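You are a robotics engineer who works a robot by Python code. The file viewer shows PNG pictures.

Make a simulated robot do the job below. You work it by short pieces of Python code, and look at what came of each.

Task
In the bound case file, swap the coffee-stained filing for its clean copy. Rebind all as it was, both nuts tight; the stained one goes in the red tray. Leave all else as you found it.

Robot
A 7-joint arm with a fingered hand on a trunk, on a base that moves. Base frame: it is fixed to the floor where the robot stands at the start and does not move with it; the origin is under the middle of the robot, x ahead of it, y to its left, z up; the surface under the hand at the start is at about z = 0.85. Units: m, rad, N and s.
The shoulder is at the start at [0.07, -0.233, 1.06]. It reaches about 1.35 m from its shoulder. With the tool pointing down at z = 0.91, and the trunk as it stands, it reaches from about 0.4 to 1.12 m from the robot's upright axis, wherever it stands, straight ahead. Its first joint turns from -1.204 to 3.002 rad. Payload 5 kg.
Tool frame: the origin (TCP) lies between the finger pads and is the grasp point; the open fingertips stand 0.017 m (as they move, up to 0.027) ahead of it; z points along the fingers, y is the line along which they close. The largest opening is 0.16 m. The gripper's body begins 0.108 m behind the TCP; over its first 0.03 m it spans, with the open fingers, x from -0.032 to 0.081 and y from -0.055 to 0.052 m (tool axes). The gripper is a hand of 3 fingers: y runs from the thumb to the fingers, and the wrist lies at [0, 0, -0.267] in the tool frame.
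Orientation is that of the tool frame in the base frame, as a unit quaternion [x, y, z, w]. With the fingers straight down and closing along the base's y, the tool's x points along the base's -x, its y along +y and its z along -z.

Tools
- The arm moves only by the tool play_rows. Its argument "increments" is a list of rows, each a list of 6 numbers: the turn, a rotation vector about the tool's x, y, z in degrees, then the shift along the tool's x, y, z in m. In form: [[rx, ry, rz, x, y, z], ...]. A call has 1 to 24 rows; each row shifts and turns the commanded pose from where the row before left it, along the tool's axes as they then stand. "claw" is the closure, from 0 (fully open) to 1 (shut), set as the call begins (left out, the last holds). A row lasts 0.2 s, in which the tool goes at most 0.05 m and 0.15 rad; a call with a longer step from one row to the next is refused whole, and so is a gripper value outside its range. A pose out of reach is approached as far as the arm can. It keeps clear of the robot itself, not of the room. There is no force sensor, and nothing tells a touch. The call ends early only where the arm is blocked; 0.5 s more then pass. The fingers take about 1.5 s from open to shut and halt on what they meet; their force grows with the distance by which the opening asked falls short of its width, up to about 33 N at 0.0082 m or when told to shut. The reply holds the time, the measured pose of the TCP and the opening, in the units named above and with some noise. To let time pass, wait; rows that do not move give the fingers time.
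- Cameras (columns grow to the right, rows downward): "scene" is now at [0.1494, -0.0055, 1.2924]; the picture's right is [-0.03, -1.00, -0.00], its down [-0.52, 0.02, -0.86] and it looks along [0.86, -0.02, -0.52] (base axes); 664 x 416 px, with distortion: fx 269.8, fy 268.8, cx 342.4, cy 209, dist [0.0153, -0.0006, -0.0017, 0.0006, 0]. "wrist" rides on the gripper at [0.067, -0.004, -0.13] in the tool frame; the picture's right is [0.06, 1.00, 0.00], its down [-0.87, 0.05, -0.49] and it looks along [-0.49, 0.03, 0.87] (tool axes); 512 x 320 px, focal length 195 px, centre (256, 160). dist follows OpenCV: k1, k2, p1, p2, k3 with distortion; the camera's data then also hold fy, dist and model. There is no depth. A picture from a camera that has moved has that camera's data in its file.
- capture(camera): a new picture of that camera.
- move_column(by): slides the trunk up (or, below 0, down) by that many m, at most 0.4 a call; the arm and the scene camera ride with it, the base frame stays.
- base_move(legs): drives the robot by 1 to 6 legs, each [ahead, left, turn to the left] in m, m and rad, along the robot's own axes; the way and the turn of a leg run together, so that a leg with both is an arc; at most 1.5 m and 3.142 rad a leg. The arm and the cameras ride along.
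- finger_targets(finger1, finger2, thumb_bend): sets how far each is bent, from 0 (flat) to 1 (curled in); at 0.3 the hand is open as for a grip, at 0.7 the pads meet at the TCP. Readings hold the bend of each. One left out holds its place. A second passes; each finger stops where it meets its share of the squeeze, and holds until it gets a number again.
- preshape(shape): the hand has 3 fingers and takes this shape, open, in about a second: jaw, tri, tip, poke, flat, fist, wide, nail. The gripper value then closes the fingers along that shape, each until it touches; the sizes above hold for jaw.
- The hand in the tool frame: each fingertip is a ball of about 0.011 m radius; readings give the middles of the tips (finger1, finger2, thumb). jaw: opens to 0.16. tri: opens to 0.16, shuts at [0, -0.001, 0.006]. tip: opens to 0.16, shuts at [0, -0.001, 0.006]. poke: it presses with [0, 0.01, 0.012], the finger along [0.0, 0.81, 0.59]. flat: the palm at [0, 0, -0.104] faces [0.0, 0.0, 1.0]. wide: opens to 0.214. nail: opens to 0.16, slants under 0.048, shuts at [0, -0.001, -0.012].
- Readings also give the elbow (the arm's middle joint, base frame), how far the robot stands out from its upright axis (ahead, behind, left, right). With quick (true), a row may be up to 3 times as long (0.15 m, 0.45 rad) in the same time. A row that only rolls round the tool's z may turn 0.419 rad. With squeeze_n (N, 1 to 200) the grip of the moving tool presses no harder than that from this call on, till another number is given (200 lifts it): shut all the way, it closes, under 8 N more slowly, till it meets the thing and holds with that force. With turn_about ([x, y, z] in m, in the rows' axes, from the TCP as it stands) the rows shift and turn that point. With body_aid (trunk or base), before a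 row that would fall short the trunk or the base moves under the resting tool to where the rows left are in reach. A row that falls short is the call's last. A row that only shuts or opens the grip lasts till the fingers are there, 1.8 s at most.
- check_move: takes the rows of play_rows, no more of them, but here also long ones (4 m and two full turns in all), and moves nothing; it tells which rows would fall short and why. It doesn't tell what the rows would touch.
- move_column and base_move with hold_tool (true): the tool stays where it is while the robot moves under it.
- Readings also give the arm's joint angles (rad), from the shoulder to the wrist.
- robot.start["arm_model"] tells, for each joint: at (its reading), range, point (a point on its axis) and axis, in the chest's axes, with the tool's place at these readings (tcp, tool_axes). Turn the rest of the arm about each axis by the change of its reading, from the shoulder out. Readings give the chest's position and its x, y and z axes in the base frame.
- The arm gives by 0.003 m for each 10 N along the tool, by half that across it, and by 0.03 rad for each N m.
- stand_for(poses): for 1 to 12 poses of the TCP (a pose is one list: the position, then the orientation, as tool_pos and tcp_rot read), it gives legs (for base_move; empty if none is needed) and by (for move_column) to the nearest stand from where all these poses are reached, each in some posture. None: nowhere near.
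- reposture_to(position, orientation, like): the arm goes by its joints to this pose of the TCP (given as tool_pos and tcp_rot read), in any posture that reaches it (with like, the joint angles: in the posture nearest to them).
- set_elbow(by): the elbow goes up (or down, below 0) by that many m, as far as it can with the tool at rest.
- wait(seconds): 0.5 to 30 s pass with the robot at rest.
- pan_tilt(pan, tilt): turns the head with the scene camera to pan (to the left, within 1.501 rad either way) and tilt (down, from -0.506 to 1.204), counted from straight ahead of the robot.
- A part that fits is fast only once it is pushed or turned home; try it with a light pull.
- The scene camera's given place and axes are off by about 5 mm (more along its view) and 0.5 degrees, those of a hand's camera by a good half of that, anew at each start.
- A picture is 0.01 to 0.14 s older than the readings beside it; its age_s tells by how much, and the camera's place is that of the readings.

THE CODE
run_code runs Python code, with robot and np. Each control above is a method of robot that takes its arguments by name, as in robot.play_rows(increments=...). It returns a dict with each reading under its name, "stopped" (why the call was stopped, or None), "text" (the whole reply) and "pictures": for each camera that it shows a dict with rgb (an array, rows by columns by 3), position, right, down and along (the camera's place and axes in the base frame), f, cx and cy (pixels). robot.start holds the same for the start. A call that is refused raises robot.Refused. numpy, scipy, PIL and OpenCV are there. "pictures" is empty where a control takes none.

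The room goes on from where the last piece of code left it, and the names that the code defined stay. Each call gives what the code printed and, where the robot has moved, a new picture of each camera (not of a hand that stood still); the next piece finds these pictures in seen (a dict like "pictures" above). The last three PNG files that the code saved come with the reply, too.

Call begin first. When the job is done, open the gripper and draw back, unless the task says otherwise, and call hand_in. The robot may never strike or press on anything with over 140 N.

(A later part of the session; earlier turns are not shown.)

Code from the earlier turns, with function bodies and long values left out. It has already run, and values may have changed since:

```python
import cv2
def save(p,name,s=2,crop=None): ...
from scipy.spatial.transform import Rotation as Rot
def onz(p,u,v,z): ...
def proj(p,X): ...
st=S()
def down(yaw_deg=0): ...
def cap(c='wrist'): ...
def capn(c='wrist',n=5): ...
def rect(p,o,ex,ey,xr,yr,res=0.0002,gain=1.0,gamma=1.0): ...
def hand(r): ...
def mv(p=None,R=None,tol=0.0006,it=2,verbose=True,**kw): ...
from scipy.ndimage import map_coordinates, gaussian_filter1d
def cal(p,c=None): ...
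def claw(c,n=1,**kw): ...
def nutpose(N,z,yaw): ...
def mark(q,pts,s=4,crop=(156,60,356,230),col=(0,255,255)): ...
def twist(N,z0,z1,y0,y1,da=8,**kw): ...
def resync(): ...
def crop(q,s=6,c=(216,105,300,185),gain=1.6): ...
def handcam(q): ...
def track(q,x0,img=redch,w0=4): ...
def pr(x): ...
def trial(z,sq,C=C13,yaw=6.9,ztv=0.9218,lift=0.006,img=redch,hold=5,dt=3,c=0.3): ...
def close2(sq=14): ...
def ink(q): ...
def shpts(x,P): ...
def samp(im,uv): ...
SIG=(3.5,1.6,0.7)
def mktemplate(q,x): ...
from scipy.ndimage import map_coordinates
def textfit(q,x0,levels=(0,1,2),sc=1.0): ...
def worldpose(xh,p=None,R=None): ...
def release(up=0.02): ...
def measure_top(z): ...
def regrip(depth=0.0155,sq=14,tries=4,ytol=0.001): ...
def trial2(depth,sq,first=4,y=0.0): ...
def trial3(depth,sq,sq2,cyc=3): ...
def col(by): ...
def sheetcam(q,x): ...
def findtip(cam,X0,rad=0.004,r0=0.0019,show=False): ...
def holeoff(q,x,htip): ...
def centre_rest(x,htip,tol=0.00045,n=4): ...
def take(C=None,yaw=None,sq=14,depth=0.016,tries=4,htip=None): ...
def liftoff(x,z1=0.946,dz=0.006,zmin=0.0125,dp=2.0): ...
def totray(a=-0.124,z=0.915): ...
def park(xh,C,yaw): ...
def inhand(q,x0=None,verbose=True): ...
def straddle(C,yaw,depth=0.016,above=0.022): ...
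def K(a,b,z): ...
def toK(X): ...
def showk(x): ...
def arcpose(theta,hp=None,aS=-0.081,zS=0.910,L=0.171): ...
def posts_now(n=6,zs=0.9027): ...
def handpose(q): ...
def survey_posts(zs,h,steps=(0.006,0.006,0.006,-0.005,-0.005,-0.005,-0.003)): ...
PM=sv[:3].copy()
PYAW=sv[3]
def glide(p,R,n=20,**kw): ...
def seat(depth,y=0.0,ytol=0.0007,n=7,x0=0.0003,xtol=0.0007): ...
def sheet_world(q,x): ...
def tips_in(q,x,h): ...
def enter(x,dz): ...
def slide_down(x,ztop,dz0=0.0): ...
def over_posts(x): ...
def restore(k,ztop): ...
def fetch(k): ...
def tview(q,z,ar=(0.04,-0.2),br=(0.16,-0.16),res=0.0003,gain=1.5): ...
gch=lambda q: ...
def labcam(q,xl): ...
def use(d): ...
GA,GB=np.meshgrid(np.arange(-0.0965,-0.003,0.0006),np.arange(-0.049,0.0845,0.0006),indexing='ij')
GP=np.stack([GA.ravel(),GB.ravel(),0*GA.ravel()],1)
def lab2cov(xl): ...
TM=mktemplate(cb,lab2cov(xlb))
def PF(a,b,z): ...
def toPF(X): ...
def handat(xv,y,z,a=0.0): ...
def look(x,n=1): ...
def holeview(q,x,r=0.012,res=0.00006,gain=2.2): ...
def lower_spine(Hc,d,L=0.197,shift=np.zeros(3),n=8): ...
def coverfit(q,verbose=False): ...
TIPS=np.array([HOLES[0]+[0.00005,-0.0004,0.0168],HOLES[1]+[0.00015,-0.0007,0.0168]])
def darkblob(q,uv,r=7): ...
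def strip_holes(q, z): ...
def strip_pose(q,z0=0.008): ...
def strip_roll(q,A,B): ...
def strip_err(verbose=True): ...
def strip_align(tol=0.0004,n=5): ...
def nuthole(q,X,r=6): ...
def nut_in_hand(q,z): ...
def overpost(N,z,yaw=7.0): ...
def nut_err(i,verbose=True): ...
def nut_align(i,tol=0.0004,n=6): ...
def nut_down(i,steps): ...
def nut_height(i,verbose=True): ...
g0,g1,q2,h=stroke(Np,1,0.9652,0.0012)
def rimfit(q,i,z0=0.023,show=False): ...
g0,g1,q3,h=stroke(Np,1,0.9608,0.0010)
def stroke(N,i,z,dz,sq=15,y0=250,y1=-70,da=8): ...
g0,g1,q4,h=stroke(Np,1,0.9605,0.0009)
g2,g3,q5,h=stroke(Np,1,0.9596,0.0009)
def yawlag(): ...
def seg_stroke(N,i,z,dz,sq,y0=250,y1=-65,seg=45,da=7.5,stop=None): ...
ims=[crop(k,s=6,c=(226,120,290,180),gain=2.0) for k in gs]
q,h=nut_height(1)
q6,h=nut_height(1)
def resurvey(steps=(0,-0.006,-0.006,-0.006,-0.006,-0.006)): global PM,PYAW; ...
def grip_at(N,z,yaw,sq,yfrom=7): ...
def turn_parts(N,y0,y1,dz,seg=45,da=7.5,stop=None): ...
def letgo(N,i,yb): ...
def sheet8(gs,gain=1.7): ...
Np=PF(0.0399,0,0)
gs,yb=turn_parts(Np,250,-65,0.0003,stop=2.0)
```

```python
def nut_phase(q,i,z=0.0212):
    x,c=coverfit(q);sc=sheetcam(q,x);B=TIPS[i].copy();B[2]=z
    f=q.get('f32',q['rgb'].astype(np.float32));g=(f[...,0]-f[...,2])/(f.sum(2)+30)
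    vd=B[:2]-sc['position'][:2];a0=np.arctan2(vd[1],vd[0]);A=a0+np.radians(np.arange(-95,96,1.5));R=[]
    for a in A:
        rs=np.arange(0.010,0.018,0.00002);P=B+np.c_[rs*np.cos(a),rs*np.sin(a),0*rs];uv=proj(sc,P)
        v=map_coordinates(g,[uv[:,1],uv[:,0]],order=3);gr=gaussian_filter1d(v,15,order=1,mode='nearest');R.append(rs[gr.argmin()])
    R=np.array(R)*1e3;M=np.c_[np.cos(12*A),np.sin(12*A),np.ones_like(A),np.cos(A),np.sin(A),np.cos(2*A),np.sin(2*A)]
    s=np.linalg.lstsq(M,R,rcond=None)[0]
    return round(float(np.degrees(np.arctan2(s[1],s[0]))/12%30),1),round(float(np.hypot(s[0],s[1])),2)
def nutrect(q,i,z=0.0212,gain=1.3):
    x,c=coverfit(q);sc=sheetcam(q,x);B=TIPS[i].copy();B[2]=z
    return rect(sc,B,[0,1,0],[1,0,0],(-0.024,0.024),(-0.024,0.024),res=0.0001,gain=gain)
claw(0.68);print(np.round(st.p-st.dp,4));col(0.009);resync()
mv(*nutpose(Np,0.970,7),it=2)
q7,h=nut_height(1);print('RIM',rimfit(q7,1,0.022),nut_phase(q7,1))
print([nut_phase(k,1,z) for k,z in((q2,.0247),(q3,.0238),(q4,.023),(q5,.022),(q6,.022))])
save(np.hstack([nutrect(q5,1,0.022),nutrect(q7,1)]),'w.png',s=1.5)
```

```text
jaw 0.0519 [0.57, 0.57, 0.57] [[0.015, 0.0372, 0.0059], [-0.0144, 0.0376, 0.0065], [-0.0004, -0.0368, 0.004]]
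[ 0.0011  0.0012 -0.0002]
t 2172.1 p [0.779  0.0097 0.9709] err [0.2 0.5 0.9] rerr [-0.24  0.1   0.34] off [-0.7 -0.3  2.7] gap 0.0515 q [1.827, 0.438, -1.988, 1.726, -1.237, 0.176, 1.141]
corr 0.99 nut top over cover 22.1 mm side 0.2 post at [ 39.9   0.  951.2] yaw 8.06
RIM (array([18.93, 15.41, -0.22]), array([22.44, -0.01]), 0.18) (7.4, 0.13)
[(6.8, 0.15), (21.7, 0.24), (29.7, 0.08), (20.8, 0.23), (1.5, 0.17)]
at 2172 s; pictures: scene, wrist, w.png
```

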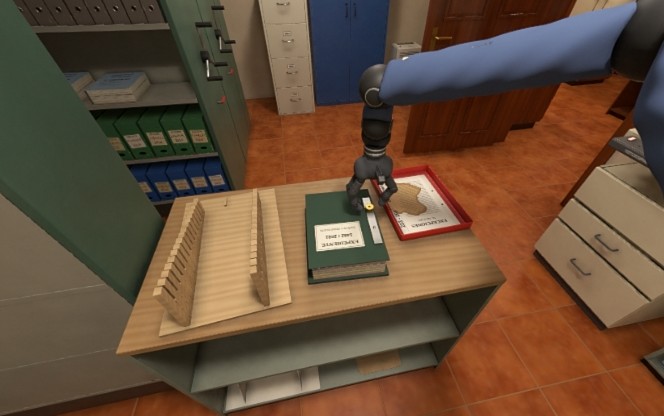

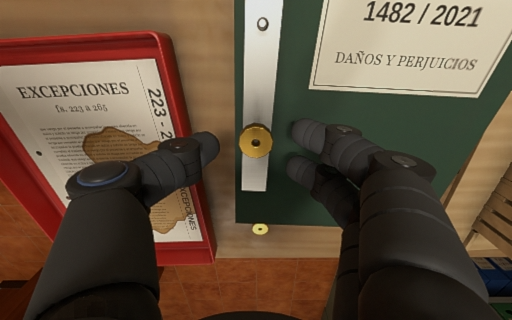

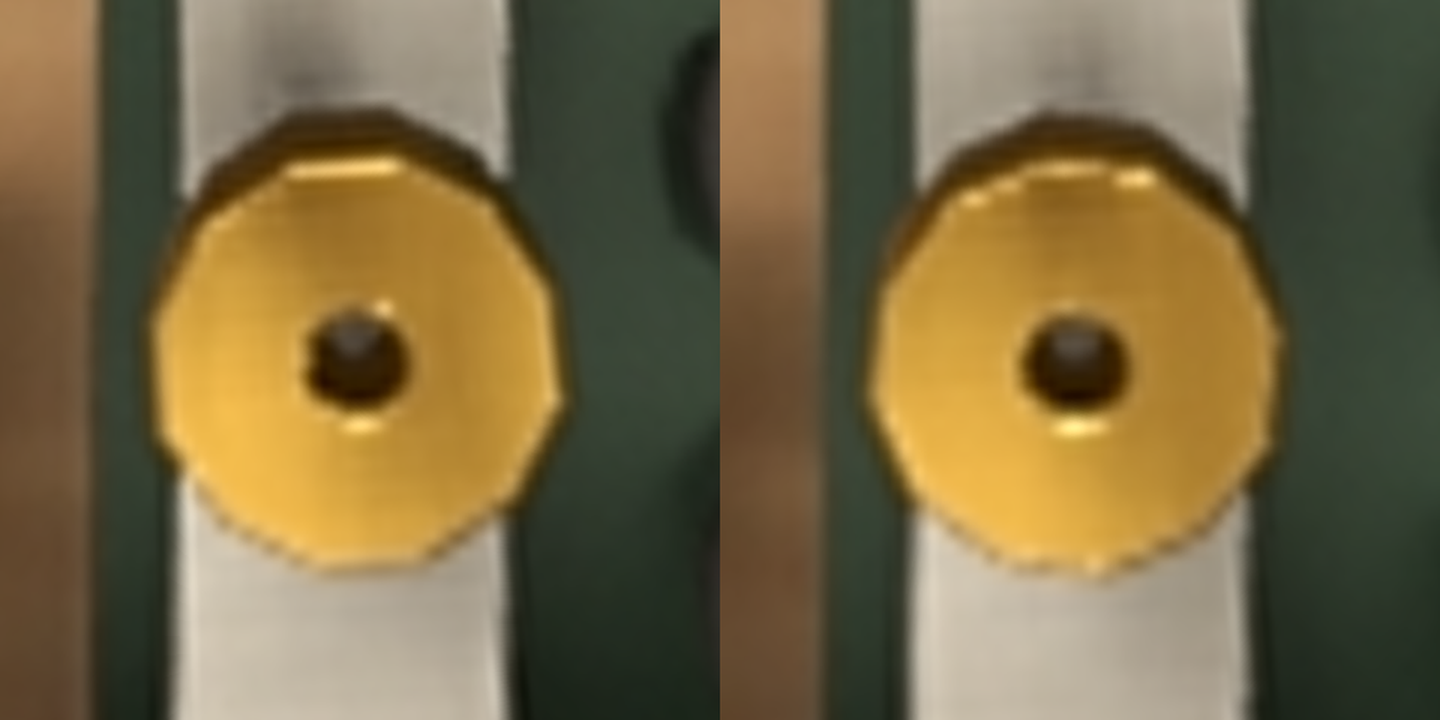

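```python
def snug(N,i,sq=28,y0=25,y1=-15,z=0.9602):
    grip_at(N,z,y0,sq)
    gs,yb=turn_parts(N,y0,y1,0.0,seg=10,da=3.4,stop=2.0)
    claw(0.68);col(0.009);resync();mv(*nutpose(N,0.970,7),it=2,verbose=False)
    q,h=nut_height(i);print('RIM',rimfit(q,i,0.022),'PHASE',nut_phase(q,i));return gs,q
gs,q8=snug(Np,1)
save(sheet8(gs,1.4),'w.png',s=1);save(np.hstack([nutrect(q7,1),nutrect(q8,1)]),'n.png',s=1.5)
```

```text
t 2173.6 p [0.7793 0.0097 0.9705] err [-0.4  0.2  0.5] rerr [-0.19  0.31  0.18] off [-0.9 -0.4  1.9] gap 0.0515 q [1.847, 0.429, -2.025, 1.726, -1.206, 0.195, 0.836]
aim error [-0.1 -1.2  0.2] at [0.7803 0.0084 0.9598] free lag -0.03
jaw 0.018 [0.67, 0.66, 0.65] [[0.0152, 0.0177, 0.0057], [-0.0156, 0.019, 0.0052], [-0.0001, -0.0197, 0.0044]]
closed at [0.7799 0.0085 0.9593] lag -0.28
t 2181.7 p [0.7788 0.0083 0.9599] err [-0.4 -1.  -0.1] rerr [ 0.16 -0.33  0.17] off [-0.5 -1.8  0.8] gap 0.0175 q [1.833, 0.442, -2.004, 1.733, -1.216, 0.173, 1.007]
   yaw 15.0 lag 0.18 0.0175
t 2182.7 p [0.7775 0.0089 0.9594] err [-1.2 -0.3 -0.6] rerr [ 0.01 -0.23  0.27] off [-0.5 -1.8  0.8] gap 0.0165 q [1.817, 0.447, -1.979, 1.73, -1.239, 0.162, 1.175]
   yaw 5.0 lag 0.28 0.0165
t 2183.7 p [0.7757 0.0084 0.9598] err [-2.4 -0.8 -0.2] rerr [-0.23  0.01  0.53] off [-0.5 -1.8  0.8] gap 0.0165 q [1.806, 0.447, -1.967, 1.728, -1.255, 0.155, 1.342]
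   yaw -5.0 lag 0.54 0.0165
t 2184.7 p [0.774  0.0079 0.9601] err [-3.6 -1.4  0.1] rerr [-0.1   0.13  0.52] off [-0.5 -1.8  0.8] gap 0.0171 q [1.84, 0.435, -2.012, 1.735, -1.218, 0.185, 1.534]
   yaw -15.0 lag 0.53 0.0171
jaw 0.0518 [0.57, 0.57, 0.57] [[0.0158, 0.0374, 0.0056], [-0.0151, 0.0365, 0.0053], [0.0004, -0.0364, 0.0049]]
corr 0.99 nut top over cover 23.0 mm side 0.3 post at [ 40.2  -0.3 951.4] yaw 8.01
RIM (array([19.09, 15.42, -0.23]), array([22.54,  0.06]), 0.29) PHASE (5.5, 0.22)
at 2190 s; pictures: scene, wrist, w.png, n.png
```

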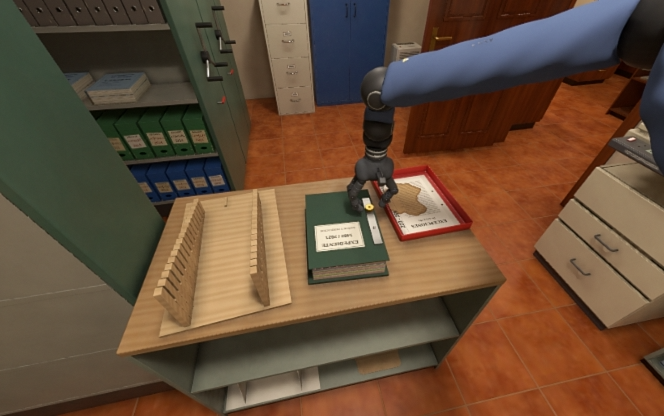

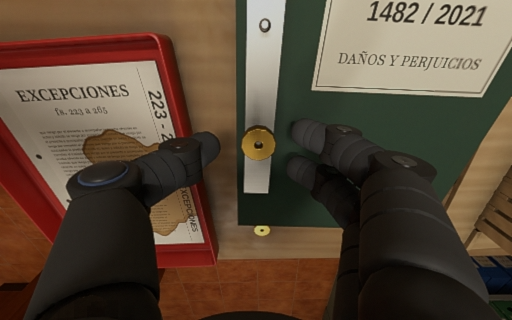

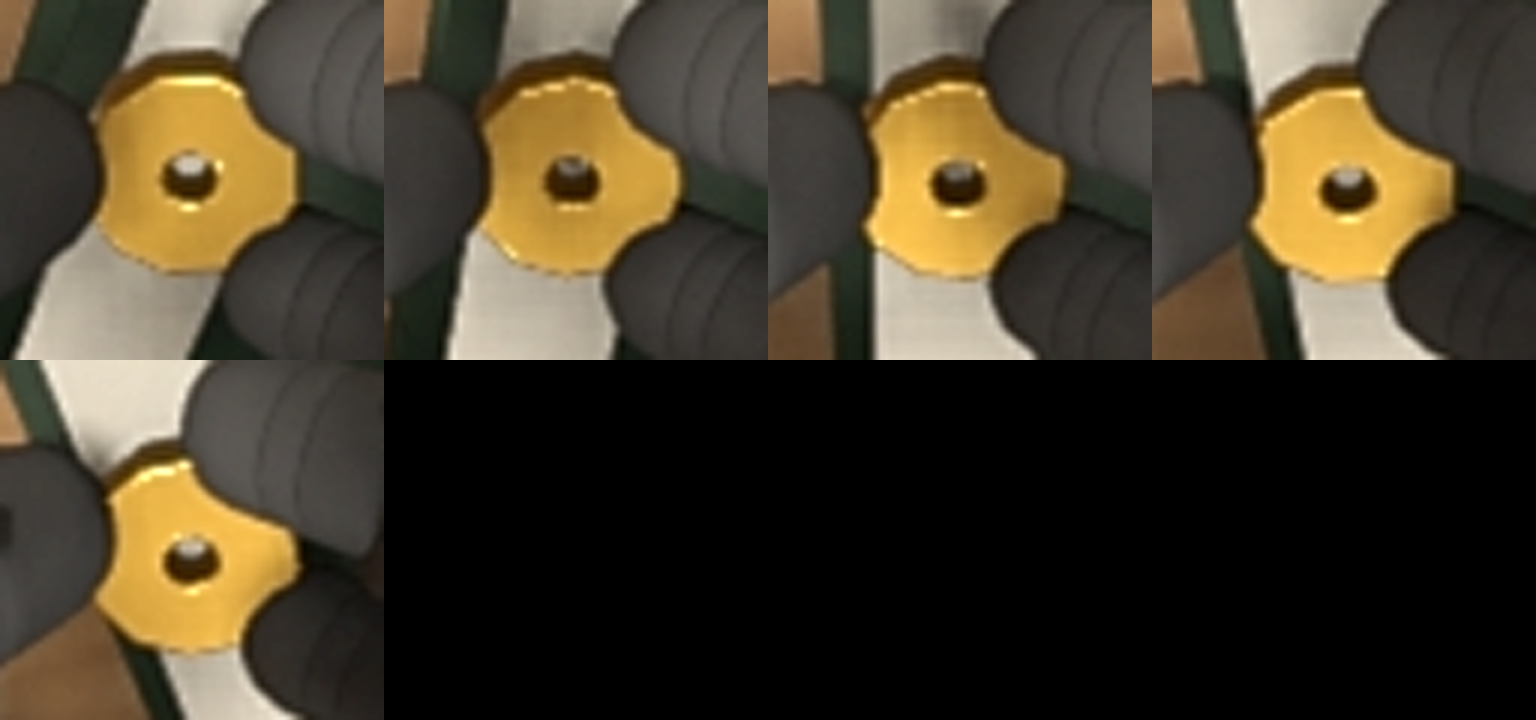

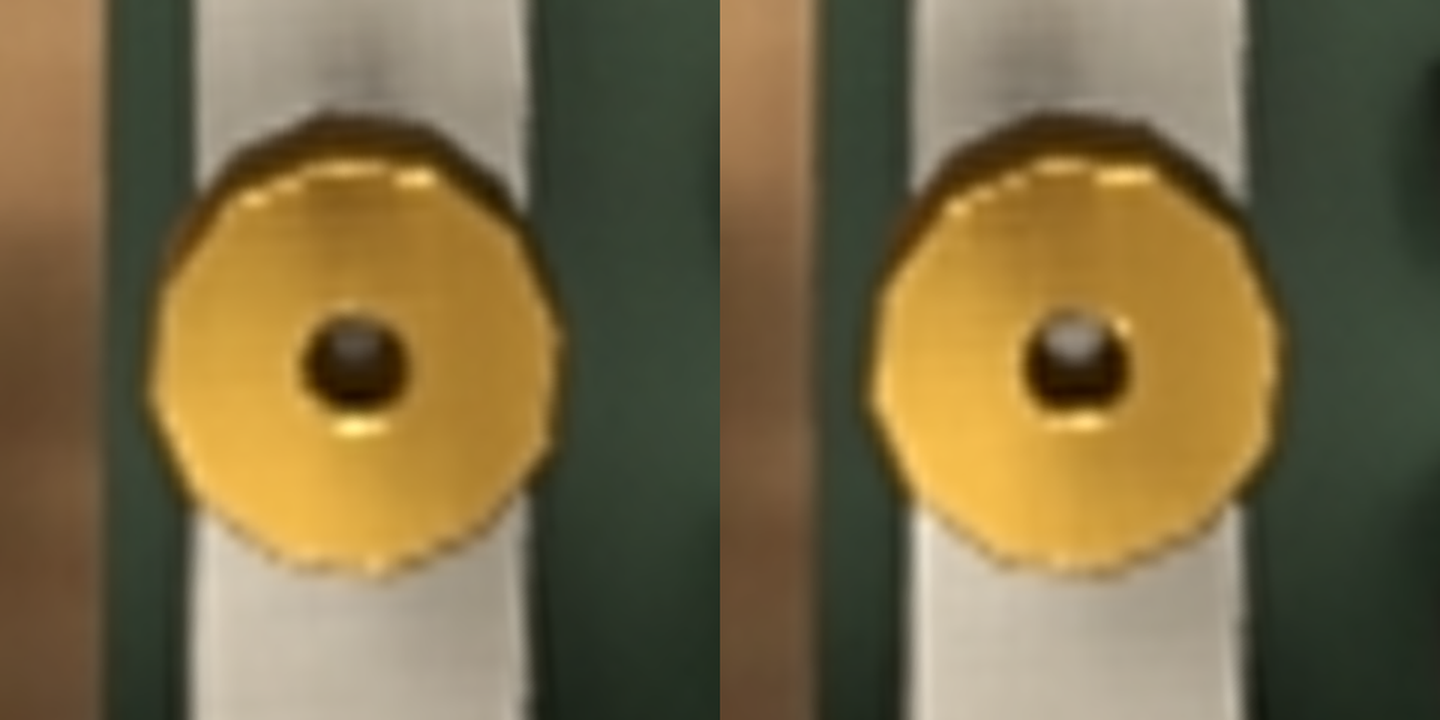

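```python
mv([st.dp[0],st.dp[1],1.02],down(7),it=0,step=0.02,verbose=False)
X1=np.array([0.9759,0.0563,0.867])
mv(*nutpose(X1,1.02,7),it=0,step=0.03,verbose=False)
mv(*nutpose(X1,0.895,7),it=1,step=0.015)
q=cal(capn(n=2));print(onz(q,*nuthole(q,X1),0.867))
mv(*nutpose(X1,0.880,7),it=2,step=0.008)
for by in(0,-0.004,-0.003):
    if by: col(by)
    q=cal(capn(n=2));p,Rm,_=handpose(q);uv,Xh=nut_in_hand(q,0.867-p[2]);print(np.round(p,4),np.round(st.dp,4),np.round(uv,2),np.round(Xh*1e3,1))
save(q,'w.png',s=2);hand(st.r)
```

```text
t 2196.7 p [0.977  0.0541 0.8961] err [0.7 0.8 1.1] rerr [ 0.11  0.01 -0.12] off [0.9 0.9 1.8] gap 0.0517 q [1.709, 0.117, -2.164, 1.007, -1.134, 0.412, 0.824]
[0.9761 0.0547 0.867 ]
t 2198.4 p [0.9772 0.0525 0.8801] err [ 0.9 -0.8  0.1] rerr [0.23 0.01 0.45] off [ 0.8 -0.3  1.2] gap 0.0517 q [1.689, 0.117, -2.166, 1.0, -1.122, 0.401, 0.813]
[0.9766 0.0522 0.8805] [0.9763 0.0533 0.88  ] [257.49 142.99] [  0.5   3.9 -13.5]
[0.9757 0.0512 0.8763] [0.9763 0.0533 0.876 ] [258.2  144.65] [-0.   4.4 -9.3]
[0.9768 0.0522 0.8747] [0.9763 0.0533 0.873 ] [258.08 145.29] [-0.3  4.2 -7.7]
jaw 0.0517 [0.57, 0.57, 0.57] [[0.0143, 0.0361, 0.0051], [-0.0151, 0.0365, 0.0053], [0.0004, -0.0364, 0.0049]]
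at 2200 s; pictures: scene, wrist, w.png
```

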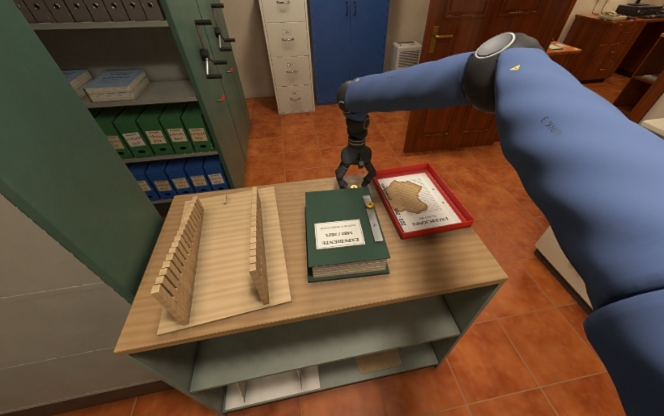

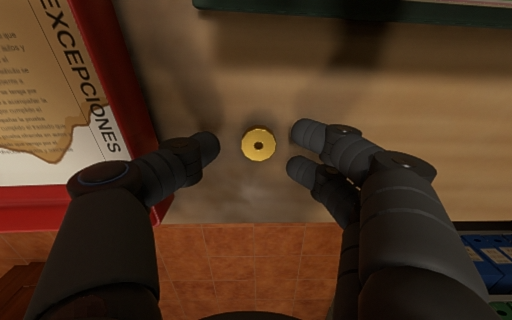

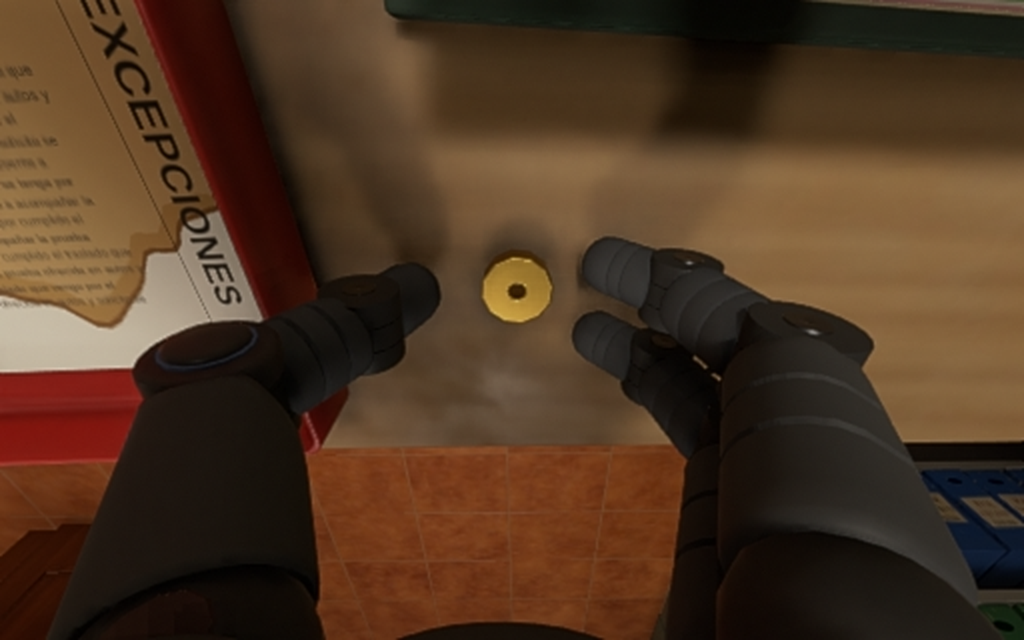

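```python
col(-0.0015);q=cal(capn(n=2));print(np.round(handpose(q)[0],4),nut_in_hand(q,-0.005))
col(-0.001);qN0=cal(capn(n=3));p,Rm,_=handpose(qN0);print(np.round(p,4),nut_in_hand(qN0,0.867-p[2]))
claw(1.0,n=2,squeeze_n=6);qN1=cal(capn(n=3))
claw(1.0,n=2,squeeze_n=15);qN2=cal(capn(n=3));pN2=handpose(qN2)[0];print(np.round(pN2,4),nut_in_hand(qN2,0.867-pN2[2]))
col(0.003);col(0.004);qN3=cal(capn(n=3));hand(st.r);print(np.round(handpose(qN3)[0],4),nut_in_hand(qN3,0.867-pN2[2]))
save(np.hstack([crop(k,s=6,c=(216,105,296,195),gain=1.5) for k in(qN0,qN1,qN2,qN3)]),'w.png',s=1)
```

```text
[0.9768 0.0518 0.8718] (array([258.1271, 147.3799]), array([ 0.0002,  0.0043, -0.005 ]))
[0.9768 0.052  0.8715] (array([257.6889, 147.617 ]), array([ 0.0003,  0.0039, -0.0045]))
jaw 0.0164 [0.66, 0.66, 0.66] [[0.0149, 0.0197, 0.0056], [-0.0142, 0.0178, 0.0076], [0.0007, -0.0202, 0.0046]]
jaw 0.0169 [0.66, 0.67, 0.66] [[0.0153, 0.019, 0.0062], [-0.0149, 0.017, 0.0065], [-0.0003, -0.0193, 0.0035]]
[0.9764 0.0523 0.8705] (array([256.8918, 147.2482]), array([-0.0005,  0.0033, -0.0035]))
jaw 0.0165 [0.66, 0.67, 0.66] [[0.0149, 0.0182, 0.006], [-0.0149, 0.017, 0.0065], [0.0005, -0.0194, 0.0055]]
[0.977  0.0517 0.877 ] (array([256.8742, 147.1118]), array([-0.0006,  0.0033, -0.0035]))
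at 2206 s; pictures: scene, wrist, w.png
```

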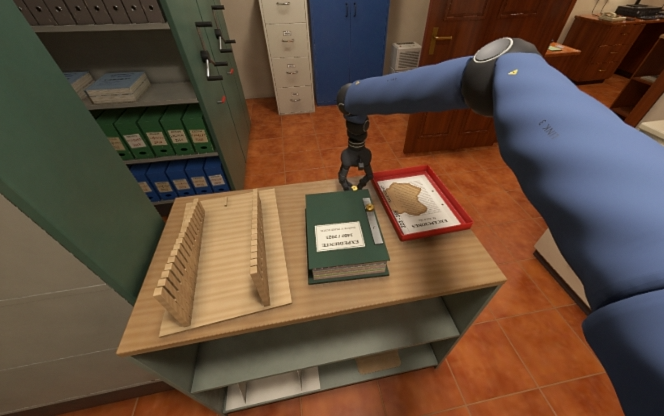

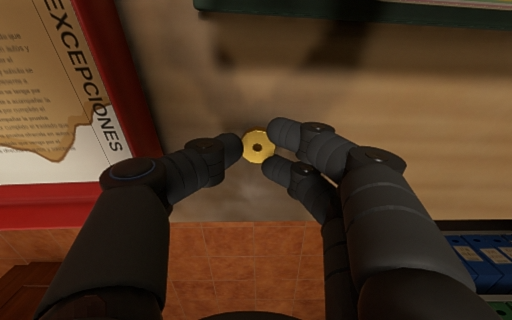

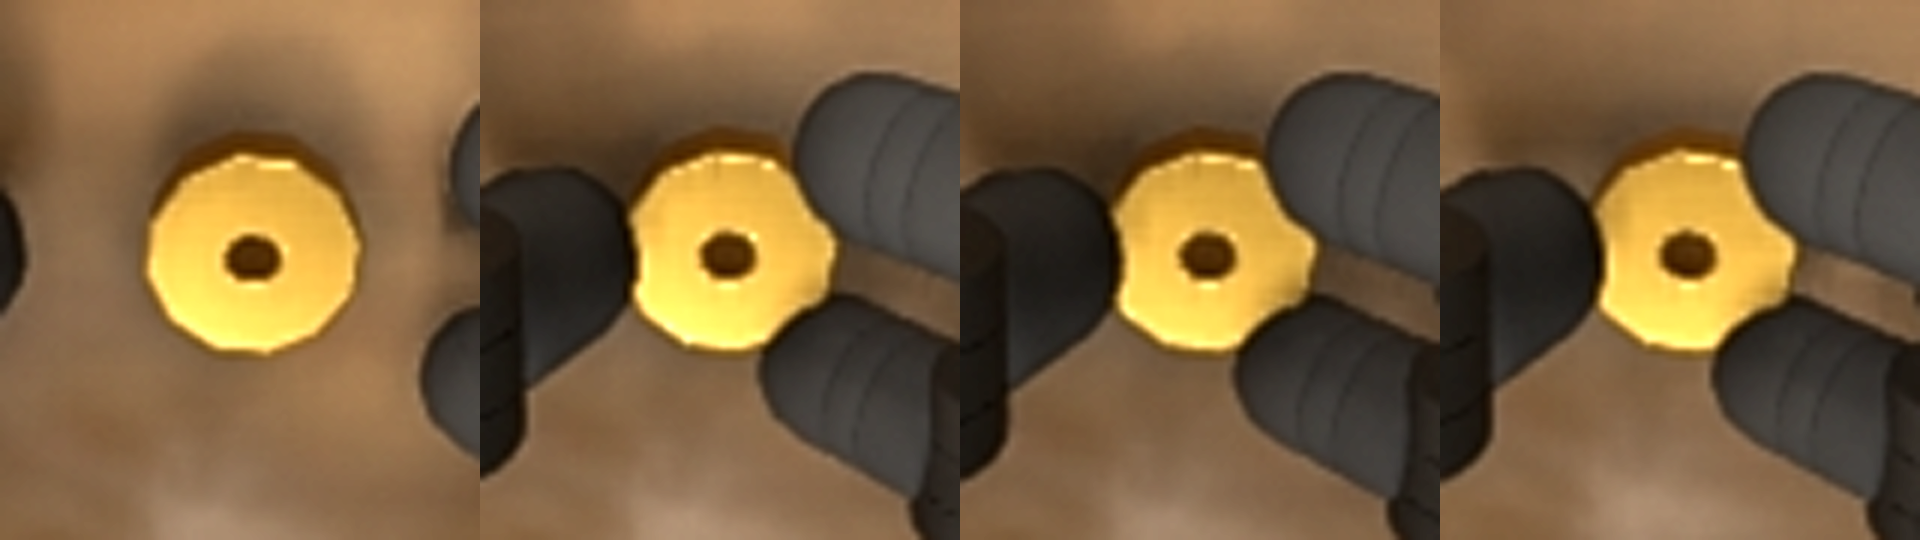

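```python
NTOP=-0.0042;NH=np.array([-0.0002,0.0033,-0.0177])
NN=PF(-0.0399,0,0.9515)
glide([st.dp[0],st.dp[1],1.02],st.dR,n=16)
glide(*overpost(NN,1.02),n=24)
mv(*overpost(NN,1.012),it=1,step=0.005)
q,e,x=nut_err(0);im0=mark(handcam(q),shpts(x,TIPS),s=6,crop=(196,80,316,230))
col(-0.02);nut_err(0);col(-0.015);q,e,x=nut_err(0);col(e[2]+0.004)
q,e,x=nut_align(0)
save(np.hstack([im0,mark(handcam(q),shpts(x,TIPS),s=6,crop=(196,80,316,230))]),'w.png',s=1)
```

```text
t 2215.3 p [ 0.6993 -0.0015  1.012 ] err [-0.6  0.4  0. ] rerr [-0.24  0.21 -0.23] off [ 0.6 -0.3  1.1] gap 0.0156 q [1.932, 0.501, -2.011, 1.953, -1.222, 0.195, 1.297]
in hand [ 38.7  97.8 -77.2] rpy [ 0.22 -0.3   1.13] corr 0.84
corr 0.84 tip-nut [  1.1   0.4 -43.3] nut px [257.7 147.1] cover ypr [ 1.13 -0.3   0.22] tcp [ 0.6993 -0.0015  1.012 ] lag 0.0
in hand [ 38.7  97.6 -58.6] rpy [ 0.2  -0.43  1.17] corr 0.84
corr 0.84 tip-nut [  1.2   0.2 -24.7] nut px [257.7 147.1] cover ypr [ 1.17 -0.44  0.2 ] tcp [ 0.6993 -0.0021  0.9936] lag 1.6
in hand [ 38.8  98.1 -44.1] rpy [ 0.66 -0.11  1.21] corr 0.84
corr 0.84 tip-nut [  1.5   0.6 -10.8] nut px [257.7 147.1] cover ypr [ 1.21 -0.12  0.65] tcp [ 0.6997 -0.0021  0.9774] lag 0.4
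in hand [ 38.3  98.3 -36.6] rpy [ 0.61 -0.09  1.24] corr 0.84
corr 0.84 tip-nut [ 1.   0.7 -3.1] nut px [257.7 147.1] cover ypr [ 1.24 -0.09  0.61] tcp [ 0.7001 -0.0012  0.9701] lag -0.1
in hand [ 38.4  98.2 -37.1] rpy [ 0.65 -0.08  1.23] corr 0.84
corr 0.84 tip-nut [ 1.   0.6 -3.7] nut px [257.8 147.1] cover ypr [ 1.23 -0.08  0.65] tcp [ 0.7001 -0.0011  0.9706] lag 0.4
in hand [ 37.2  97.4 -36.8] rpy [ 0.63 -0.06  1.23] corr 0.85
corr 0.85 tip-nut [-0.1 -0.2 -3.3] nut px [257.8 147.1] cover ypr [ 1.23 -0.07  0.63] tcp [ 0.7004 -0.001   0.9698] lag -0.4
at 2219 s; pictures: scene, wrist, w.png
```

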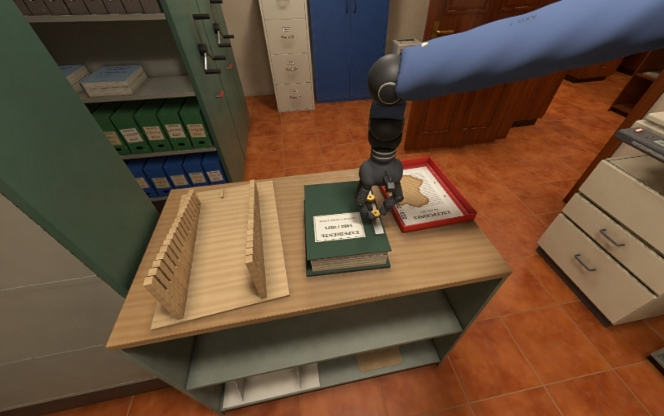

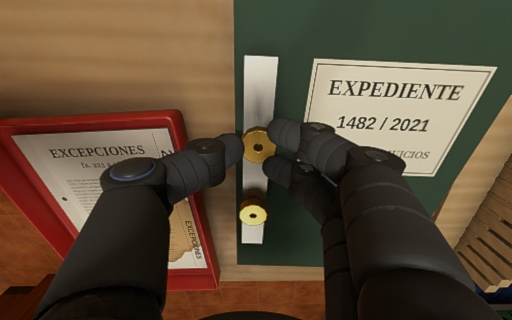

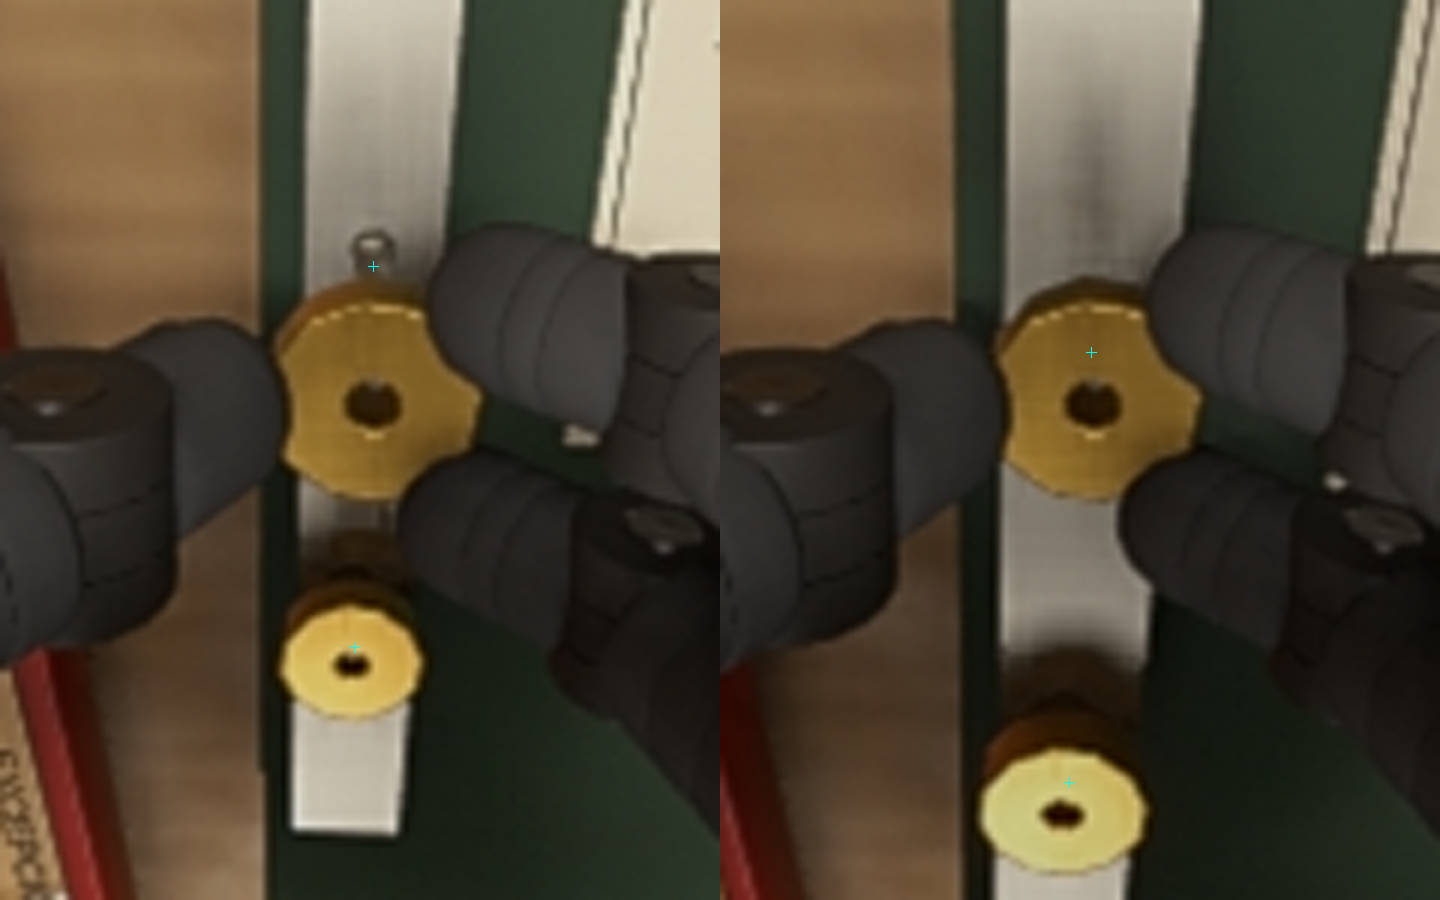

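```python
coverfit0=coverfit
def coverfit(q,verbose=False):
    global GP,TM
    p,Rm,_=handpose(q);Cw=PF(0,0.0922,0.9348);Rw=Rot.from_euler('z',PYAW,degrees=True)
    x0=np.r_[Rm.inv().apply(Cw-p),(Rm.inv()*Rw).as_rotvec()];h=handcam(q)
    x,c=textfit(h,x0)
    g=q['rgb'].astype(np.float32).sum(2);gc=cv2.morphologyEx(g,cv2.MORPH_CLOSE,np.ones((7,7),np.uint8))
    uv=proj(h,shpts(x,GP));v=samp(gc,uv);thr=0.62*np.percentile(v,70)
    lab=np.zeros(g.shape,np.uint8);cv2.fillConvexPoly(lab,cv2.convexHull(np.round(uv).astype(np.int32)),1)
    occ=((gc<thr)&(lab>0)).astype(np.uint8);occ=cv2.morphologyEx(occ,cv2.MORPH_OPEN,np.ones((7,7),np.uint8));occ=cv2.dilate(occ,np.ones((17,17),np.uint8))
    keep=samp(occ.astype(np.float32),uv)<0.01
    if keep.mean()<0.98:
        G0,T0=GP,TM
        try:
            GP=G0[keep];TM=[t[keep] for t in T0];x,c=textfit(h,x,levels=(1,2))
        finally: GP,TM=G0,T0
    if verbose or c<0.85: print(pr(x),'corr %.2f kept %.2f'%(c,keep.mean()))
    return x,c
for k in range(2): q,e,x=nut_err(0)
coverfit(q,True)
sc=sheetcam(q,x);B=TIPS[1]+[0,0,0.0215-0.0168];print('far nut',(onz(sc,*nuthole(sc,B,4),0.0215)-B)*1e3)
```

```text
Traceback (most recent call last):
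  File "code223", line 2, in nut_err
    q=cal(capn(n=2));x,c=coverfit(q);T=shpts(x,TIPS)[i]
                         ~~~~~~~~^^^
  File "code237", line 15, in coverfit
    GP=G0[keep];TM=[t[keep] for t in T0];x,c=textfit(h,x,levels=(1,2))
                                             ~~~~~~~^^^^^^^^^^^^^^^^^^
  File "code121", line 21, in textfit
    v=samp(Ib,uv);Gx=samp(gx,uv);Gy=samp(gy,uv)
  File "code121", line 9, in samp
    m=uv.astype(np.float32).reshape(GA.shape+(2,));return cv2.remap(im,m[...,0],m[...,1],cv2.INTER_LINEAR,borderMode=cv2.BORDER_CONSTANT,borderValue=0).ravel()
ValueError: cannot reshape array of size 45490 into shape (156,223,2)
at 2219 s; pictures: none, as the robot has not moved
```

```python
def textfit_m(q,x0,keep,levels=(1,2)):
    I=ink(q);x=np.array(x0,float);d=np.r_[[2e-4]*3,[2e-3]*3]
    for l in levels:
        Ib=cv2.GaussianBlur(I,(0,0),max(0.5,SIG[l]));gy,gx=np.gradient(Ib);t=TM[l]
        for it in range(9):
            uv=proj(q,shpts(x,GP));ok=keep&(uv[:,0]>3)&(uv[:,0]<508)&(uv[:,1]>3)&(uv[:,1]<316)
            v=samp(Ib,uv);Gx=samp(gx,uv);Gy=samp(gy,uv);J=[]
            for k in range(6):
                y=x.copy();y[k]+=d[k];du=proj(q,shpts(y,GP))-uv;J.append(Gx*du[:,0]+Gy*du[:,1])
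            A=np.stack(J+[-t,-t*GP[:,0]*10,-np.ones_like(t),-GP[:,0]*10],1)[ok]
            s=np.linalg.lstsq(A,-v[ok],rcond=None)[0];x+=s[:6]*d*(1.3 if l<2 else 1)
            if abs(s[:6]).max()<0.1: break
    return x,float(np.corrcoef(v[ok],t[ok])[0,1])
def coverfit(q,verbose=False):
    p,Rm,_=handpose(q);Cw=PF(0,0.0922,0.9348);Rw=Rot.from_euler('z',PYAW,degrees=True)
    x0=np.r_[Rm.inv().apply(Cw-p),(Rm.inv()*Rw).as_rotvec()];h=handcam(q)
    x,c=textfit(h,x0);keep=np.ones(1)
    if c<0.96:
        g=q['rgb'].astype(np.float32).sum(2);gc=cv2.morphologyEx(g,cv2.MORPH_CLOSE,np.ones((7,7),np.uint8))
        uv=proj(h,shpts(x,GP));v=samp(gc,uv);thr=0.62*np.percentile(v,70)
        lab=np.zeros(g.shape,np.uint8);cv2.fillConvexPoly(lab,cv2.convexHull(np.round(uv).astype(np.int32)),1)
        occ=((gc<thr)&(lab>0)).astype(np.uint8);occ=cv2.morphologyEx(occ,cv2.MORPH_OPEN,np.ones((9,9),np.uint8));occ=cv2.dilate(occ,np.ones((17,17),np.uint8))
        keep=samp(occ.astype(np.float32),uv)<0.01
        x,c=textfit_m(h,x,keep)
    if verbose or c<0.85: print(pr(x),'corr %.2f kept %.2f'%(c,keep.mean()))
    return x,c
print(GP.shape,GA.shape)
for k in range(2): q,e,x=nut_err(0)
coverfit(q,True)
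sc=sheetcam(q,x);B=TIPS[1]+[0,0,0.0215-0.0168];print('far nut',(onz(sc,*nuthole(sc,B,4),0.0215)-B)*1e3)
```

```text
(34788, 3) (156, 223)
corr 0.98 tip-nut [-0.5 -0.7 -1.2] nut px [257.8 147.1] cover ypr [ 1.15 -0.18  0.08] tcp [ 0.7004 -0.001   0.9698] lag -0.4
corr 0.98 tip-nut [-0.4 -0.7 -1.2] nut px [257.8 147.1] cover ypr [ 1.15 -0.18  0.08] tcp [ 0.7004 -0.001   0.9698] lag -0.4
in hand [ 37.   96.6 -35.4] rpy [ 0.08 -0.18  1.15] corr 0.98 kept 0.66
far nut [ 1.0235 -0.364  -0.    ]
at 2219 s; pictures: none, as the robot has not moved
```

```python
col(0.002);q,e,x=nut_align(0)
if np.linalg.norm(e[:2])<0.0007:
    q,e,x,ims=nut_down(0,[e[2]+0.001,-0.0015,-0.0015,-0.001,-0.001,-0.001,-0.001])
    save(np.hstack(ims[-5:]),'w.png',s=1);hand(st.r)
```

```text
corr 0.98 tip-nut [-0.6 -0.7 -3.8] nut px [257.7 147.1] cover ypr [ 1.15 -0.18  0.09] tcp [ 0.7013 -0.0018  0.9729] lag 0.7
corr 0.98 tip-nut [-0.7 -0.6 -3.5] nut px [257.7 147.1] cover ypr [ 1.15 -0.18  0.1 ] tcp [ 0.7014 -0.0018  0.9727] lag 0.5
corr 0.98 tip-nut [ 0.3  0.5 -3.7] nut px [257.7 147.1] cover ypr [ 1.14 -0.19  0.08] tcp [ 0.6999 -0.0035  0.9724] lag 0.2
corr 0.98 tip-nut [ 0.1  0.4 -3.4] nut px [257.7 147.1] cover ypr [ 1.13 -0.2   0.09] tcp [ 0.7    -0.0034  0.9723] lag 0.1
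corr 0.98 tip-nut [ 0.  -0.6 -3.8] nut px [257.7 147.1] cover ypr [ 1.13 -0.19  0.07] tcp [ 0.7003 -0.0014  0.9724] lag 0.2
corr 0.98 tip-nut [-0.  -0.5 -3.2] nut px [257.7 147.1] cover ypr [ 1.14 -0.2   0.05] tcp [ 0.7004 -0.0015  0.9719] lag -0.3
corr 0.98 tip-nut [-0.3 -0.  -0.8] nut px [257.7 147.1] cover ypr [ 1.13 -0.18  0.02] tcp [ 0.7012 -0.0023  0.969 ] lag -1.0
corr 0.98 tip-nut [0.1 0.1 0.8] nut px [257.8 147. ] cover ypr [ 1.15 -0.21  0.07] tcp [ 0.7003 -0.0019  0.9686] lag 0.1
corr 0.98 tip-nut [0.7 0.4 2.9] nut px [257.7 146.6] cover ypr [ 1.14 -0.19  0.03] tcp [ 0.7001 -0.002   0.9668] lag -0.2
corr 0.98 tip-nut [0.6 0.4 2.9] nut px [257.6 146.6] cover ypr [ 1.13 -0.17  0.07] tcp [ 0.7001 -0.002   0.9668] lag 0.8
corr 0.98 tip-nut [0.4 0.4 3.2] nut px [257.6 146.8] cover ypr [ 1.13 -0.16  0.05] tcp [ 0.7001 -0.002   0.9664] lag 1.4
corr 0.98 tip-nut [0.4 0.4 3.3] nut px [257.6 146.9] cover ypr [ 1.12 -0.16  0.06] tcp [ 0.7001 -0.002   0.9664] lag 2.4
stalled
jaw 0.015 [0.67, 0.67, 0.66] [[0.015, 0.0178, 0.0062], [-0.0147, 0.017, 0.0072], [-0.0001, -0.0179, 0.0048]]
at 2226 s; pictures: scene, wrist, w.png
```

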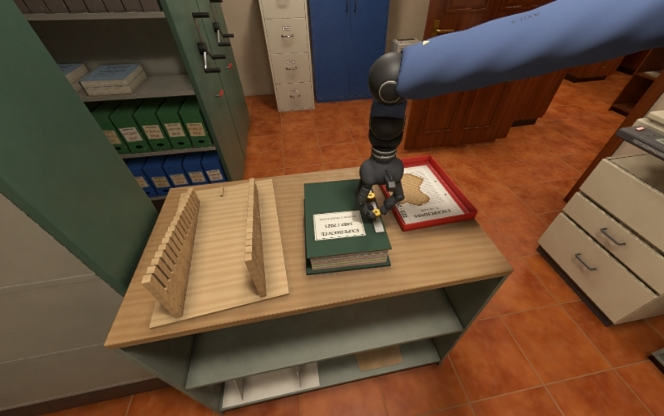

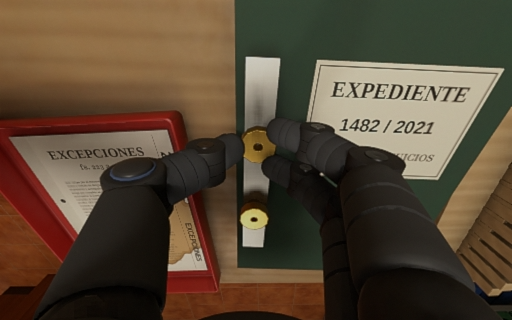

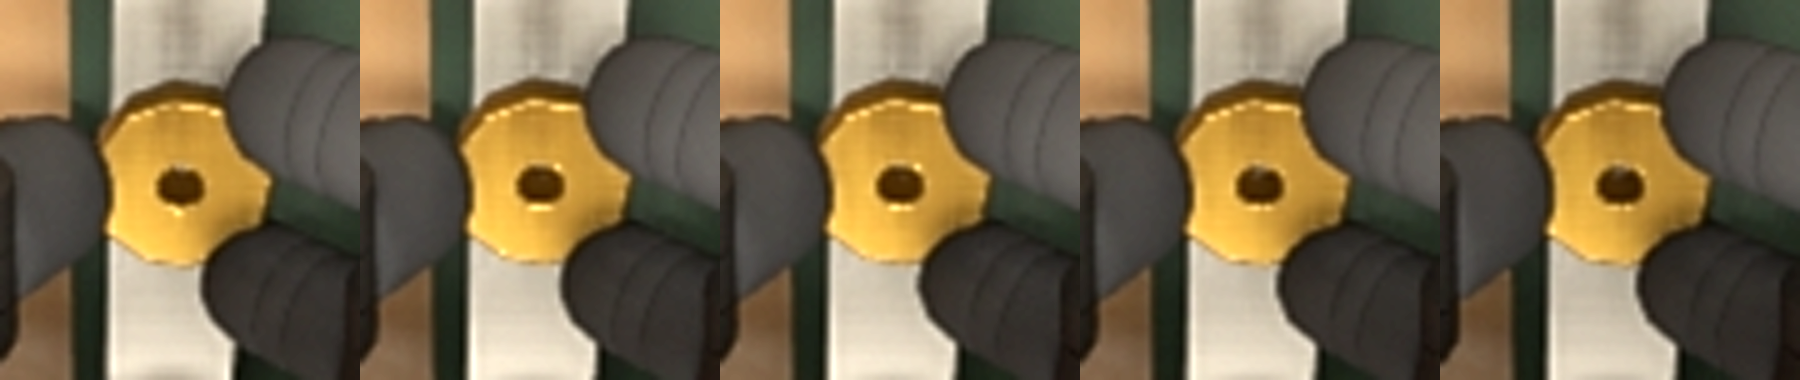

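```python
col(0.0008)
NC=np.array([0.0002,0.0033,0]);Nq=st.dp+st.dR.apply(NC);print(Nq,NN)
zc=st.dp[2];twist(Nq,zc,zc-0.0003,7,-70,da=6)
NC=np.array([0,0.003,0]);Nq=PF(-0.0399,0,0)
qa=letgo(Nq,0,-70)
res=[]
for z in(0.9632,0.9622):
    grip_at(Nq,z,250,15);g0=cal(capn(n=2))
    twist(Nq,st.dp[2],st.dp[2]-0.0009,250,-70,da=8);g1=cal(capn(n=2));hand(st.r);print('lag %.2f'%yawlag())
    res+=[g0,g1,letgo(Nq,0,-70)]
save(np.hstack([crop(k,s=4,c=(216,105,296,195),gain=1.8) for k in res]),'w.png',s=1)
```

```text
[0.7001 0.0017 0.9648] [0.6993 0.0014 0.9515]
t 2229.4 p [ 0.6968 -0.0017  0.9663] err [-0.3 -2.1  1.8] rerr [-0.53  0.23  0.11] off [ 0.6 -0.3  1.1] gap 0.0147 q [1.906, 0.508, -1.965, 1.951, -1.264, 0.185, 2.634]
jaw 0.0506 [0.57, 0.57, 0.57] [[0.0157, 0.0356, 0.0054], [-0.0153, 0.0367, 0.0069], [-0.0001, -0.0385, 0.0048]]
t 2232.9 p [ 0.7001 -0.002   0.97  ] err [ 0.4 -0.4  0. ] rerr [0.   0.   0.11] off [ 0.6 -0.3  1.1] gap 0.0499 q [1.979, 0.48, -2.082, 1.957, -1.152, 0.215, 1.304]
corr 0.98 nut top over cover 26.0 mm side 0.4 post at [-39.4   0.2 951.7] yaw 7.92
RIM (array([24.36, 14.98, -0.52]), array([26.99, -0.11]), 0.22)
t 2236.7 p [0.6956 0.002  0.9713] err [-0.9 -0.4  1.3] rerr [0.09 0.07 0.21] off [0.3 0.5 1.3] gap 0.0499 q [2.087, 0.415, -2.239, 1.976, -0.991, 0.265, -2.885]
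aim error [-0.2  1.5 -0.3] at [0.697  0.0031 0.9651] free lag -0.45
jaw 0.0141 [0.67, 0.65, 0.67] [[0.0156, 0.0168, 0.0055], [-0.0151, 0.0205, 0.0071], [-0.0005, -0.0198, 0.0049]]
closed at [0.6968 0.003  0.9645] lag -0.45
t 2252.4 p [0.6954 0.0003 0.9623] err [-1.1 -0.1 -0.3] rerr [-0.23 -0.12 -0.05] off [0.7 0.9 0.8] gap 0.0152 q [1.894, 0.511, -1.963, 1.957, -1.258, 0.169, 2.642]
jaw 0.0152 [0.68, 0.66, 0.66] [[0.0143, 0.0166, 0.0061], [-0.0145, 0.0182, 0.0057], [0.0004, -0.0184, 0.0044]]
lag -0.29
jaw 0.0505 [0.57, 0.57, 0.57] [[0.0158, 0.0359, 0.0057], [-0.0145, 0.0361, 0.0068], [0.0002, -0.0373, 0.0054]]
t 2255.9 p [ 0.6997 -0.0013  0.9713] err [0.  0.3 1.3] rerr [ 0.02 -0.34  0.11] off [0.7 0.9 0.8] gap 0.0506 q [1.963, 0.485, -2.066, 1.957, -1.164, 0.201, 1.306]
corr 0.98 nut top over cover 25.8 mm side 0.4 post at [-39.5   0.2 951.6] yaw 8.01
RIM (array([23.91, 14.77, -0.56]), array([26.09, -0.3 ]), 0.22)
t 2260.0 p [0.6978 0.0028 0.9711] err [1.3 0.4 1.1] rerr [-0.16  0.03  0.21] off [ 0.9  0.4 -0.2] gap 0.0506 q [2.115, 0.387, -2.292, 1.977, -0.935, 0.274, -2.871]
aim error [-0.3 -0.2 -0.7] at [0.6975 0.002  0.9628] free lag -0.48
jaw 0.0175 [0.66, 0.66, 0.65] [[0.0151, 0.0176, 0.007], [-0.0147, 0.0178, 0.0059], [-0.0004, -0.02, 0.0041]]
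closed at [0.6974 0.002  0.9624] lag -0.48
t 2275.0 p [ 0.697  -0.0006  0.9617] err [ 0.5 -1.  -0.3] rerr [0.   0.   0.04] off [ 1.3 -0.9 -1.2] gap 0.0153 q [1.918, 0.508, -2.002, 1.958, -1.222, 0.178, 2.641]
jaw 0.0153 [0.67, 0.67, 0.66] [[0.0151, 0.0176, 0.007], [-0.015, 0.0168, 0.0061], [-0.0001, -0.0195, 0.0057]]
lag -0.33
jaw 0.0505 [0.57, 0.57, 0.57] [[0.0145, 0.0358, 0.0069], [-0.0149, 0.0366, 0.0072], [0.0002, -0.0379, 0.0049]]
t 2278.6 p [ 0.7002 -0.0026  0.9699] err [ 0.5 -1.  -0.1] rerr [ 0.24 -0.1   0.45] off [ 1.3 -0.9 -1.2] gap 0.0505 q [1.995, 0.473, -2.119, 1.96, -1.112, 0.215, 1.306]
corr 0.98 nut top over cover 25.0 mm side 0.4 post at [-39.8   0.6 951.7] yaw 8.04
RIM (array([21.17, 15.5 , -0.37]), array([25.12, -0.04]), 0.19)
at 2279 s; pictures: scene, wrist, w.png
```

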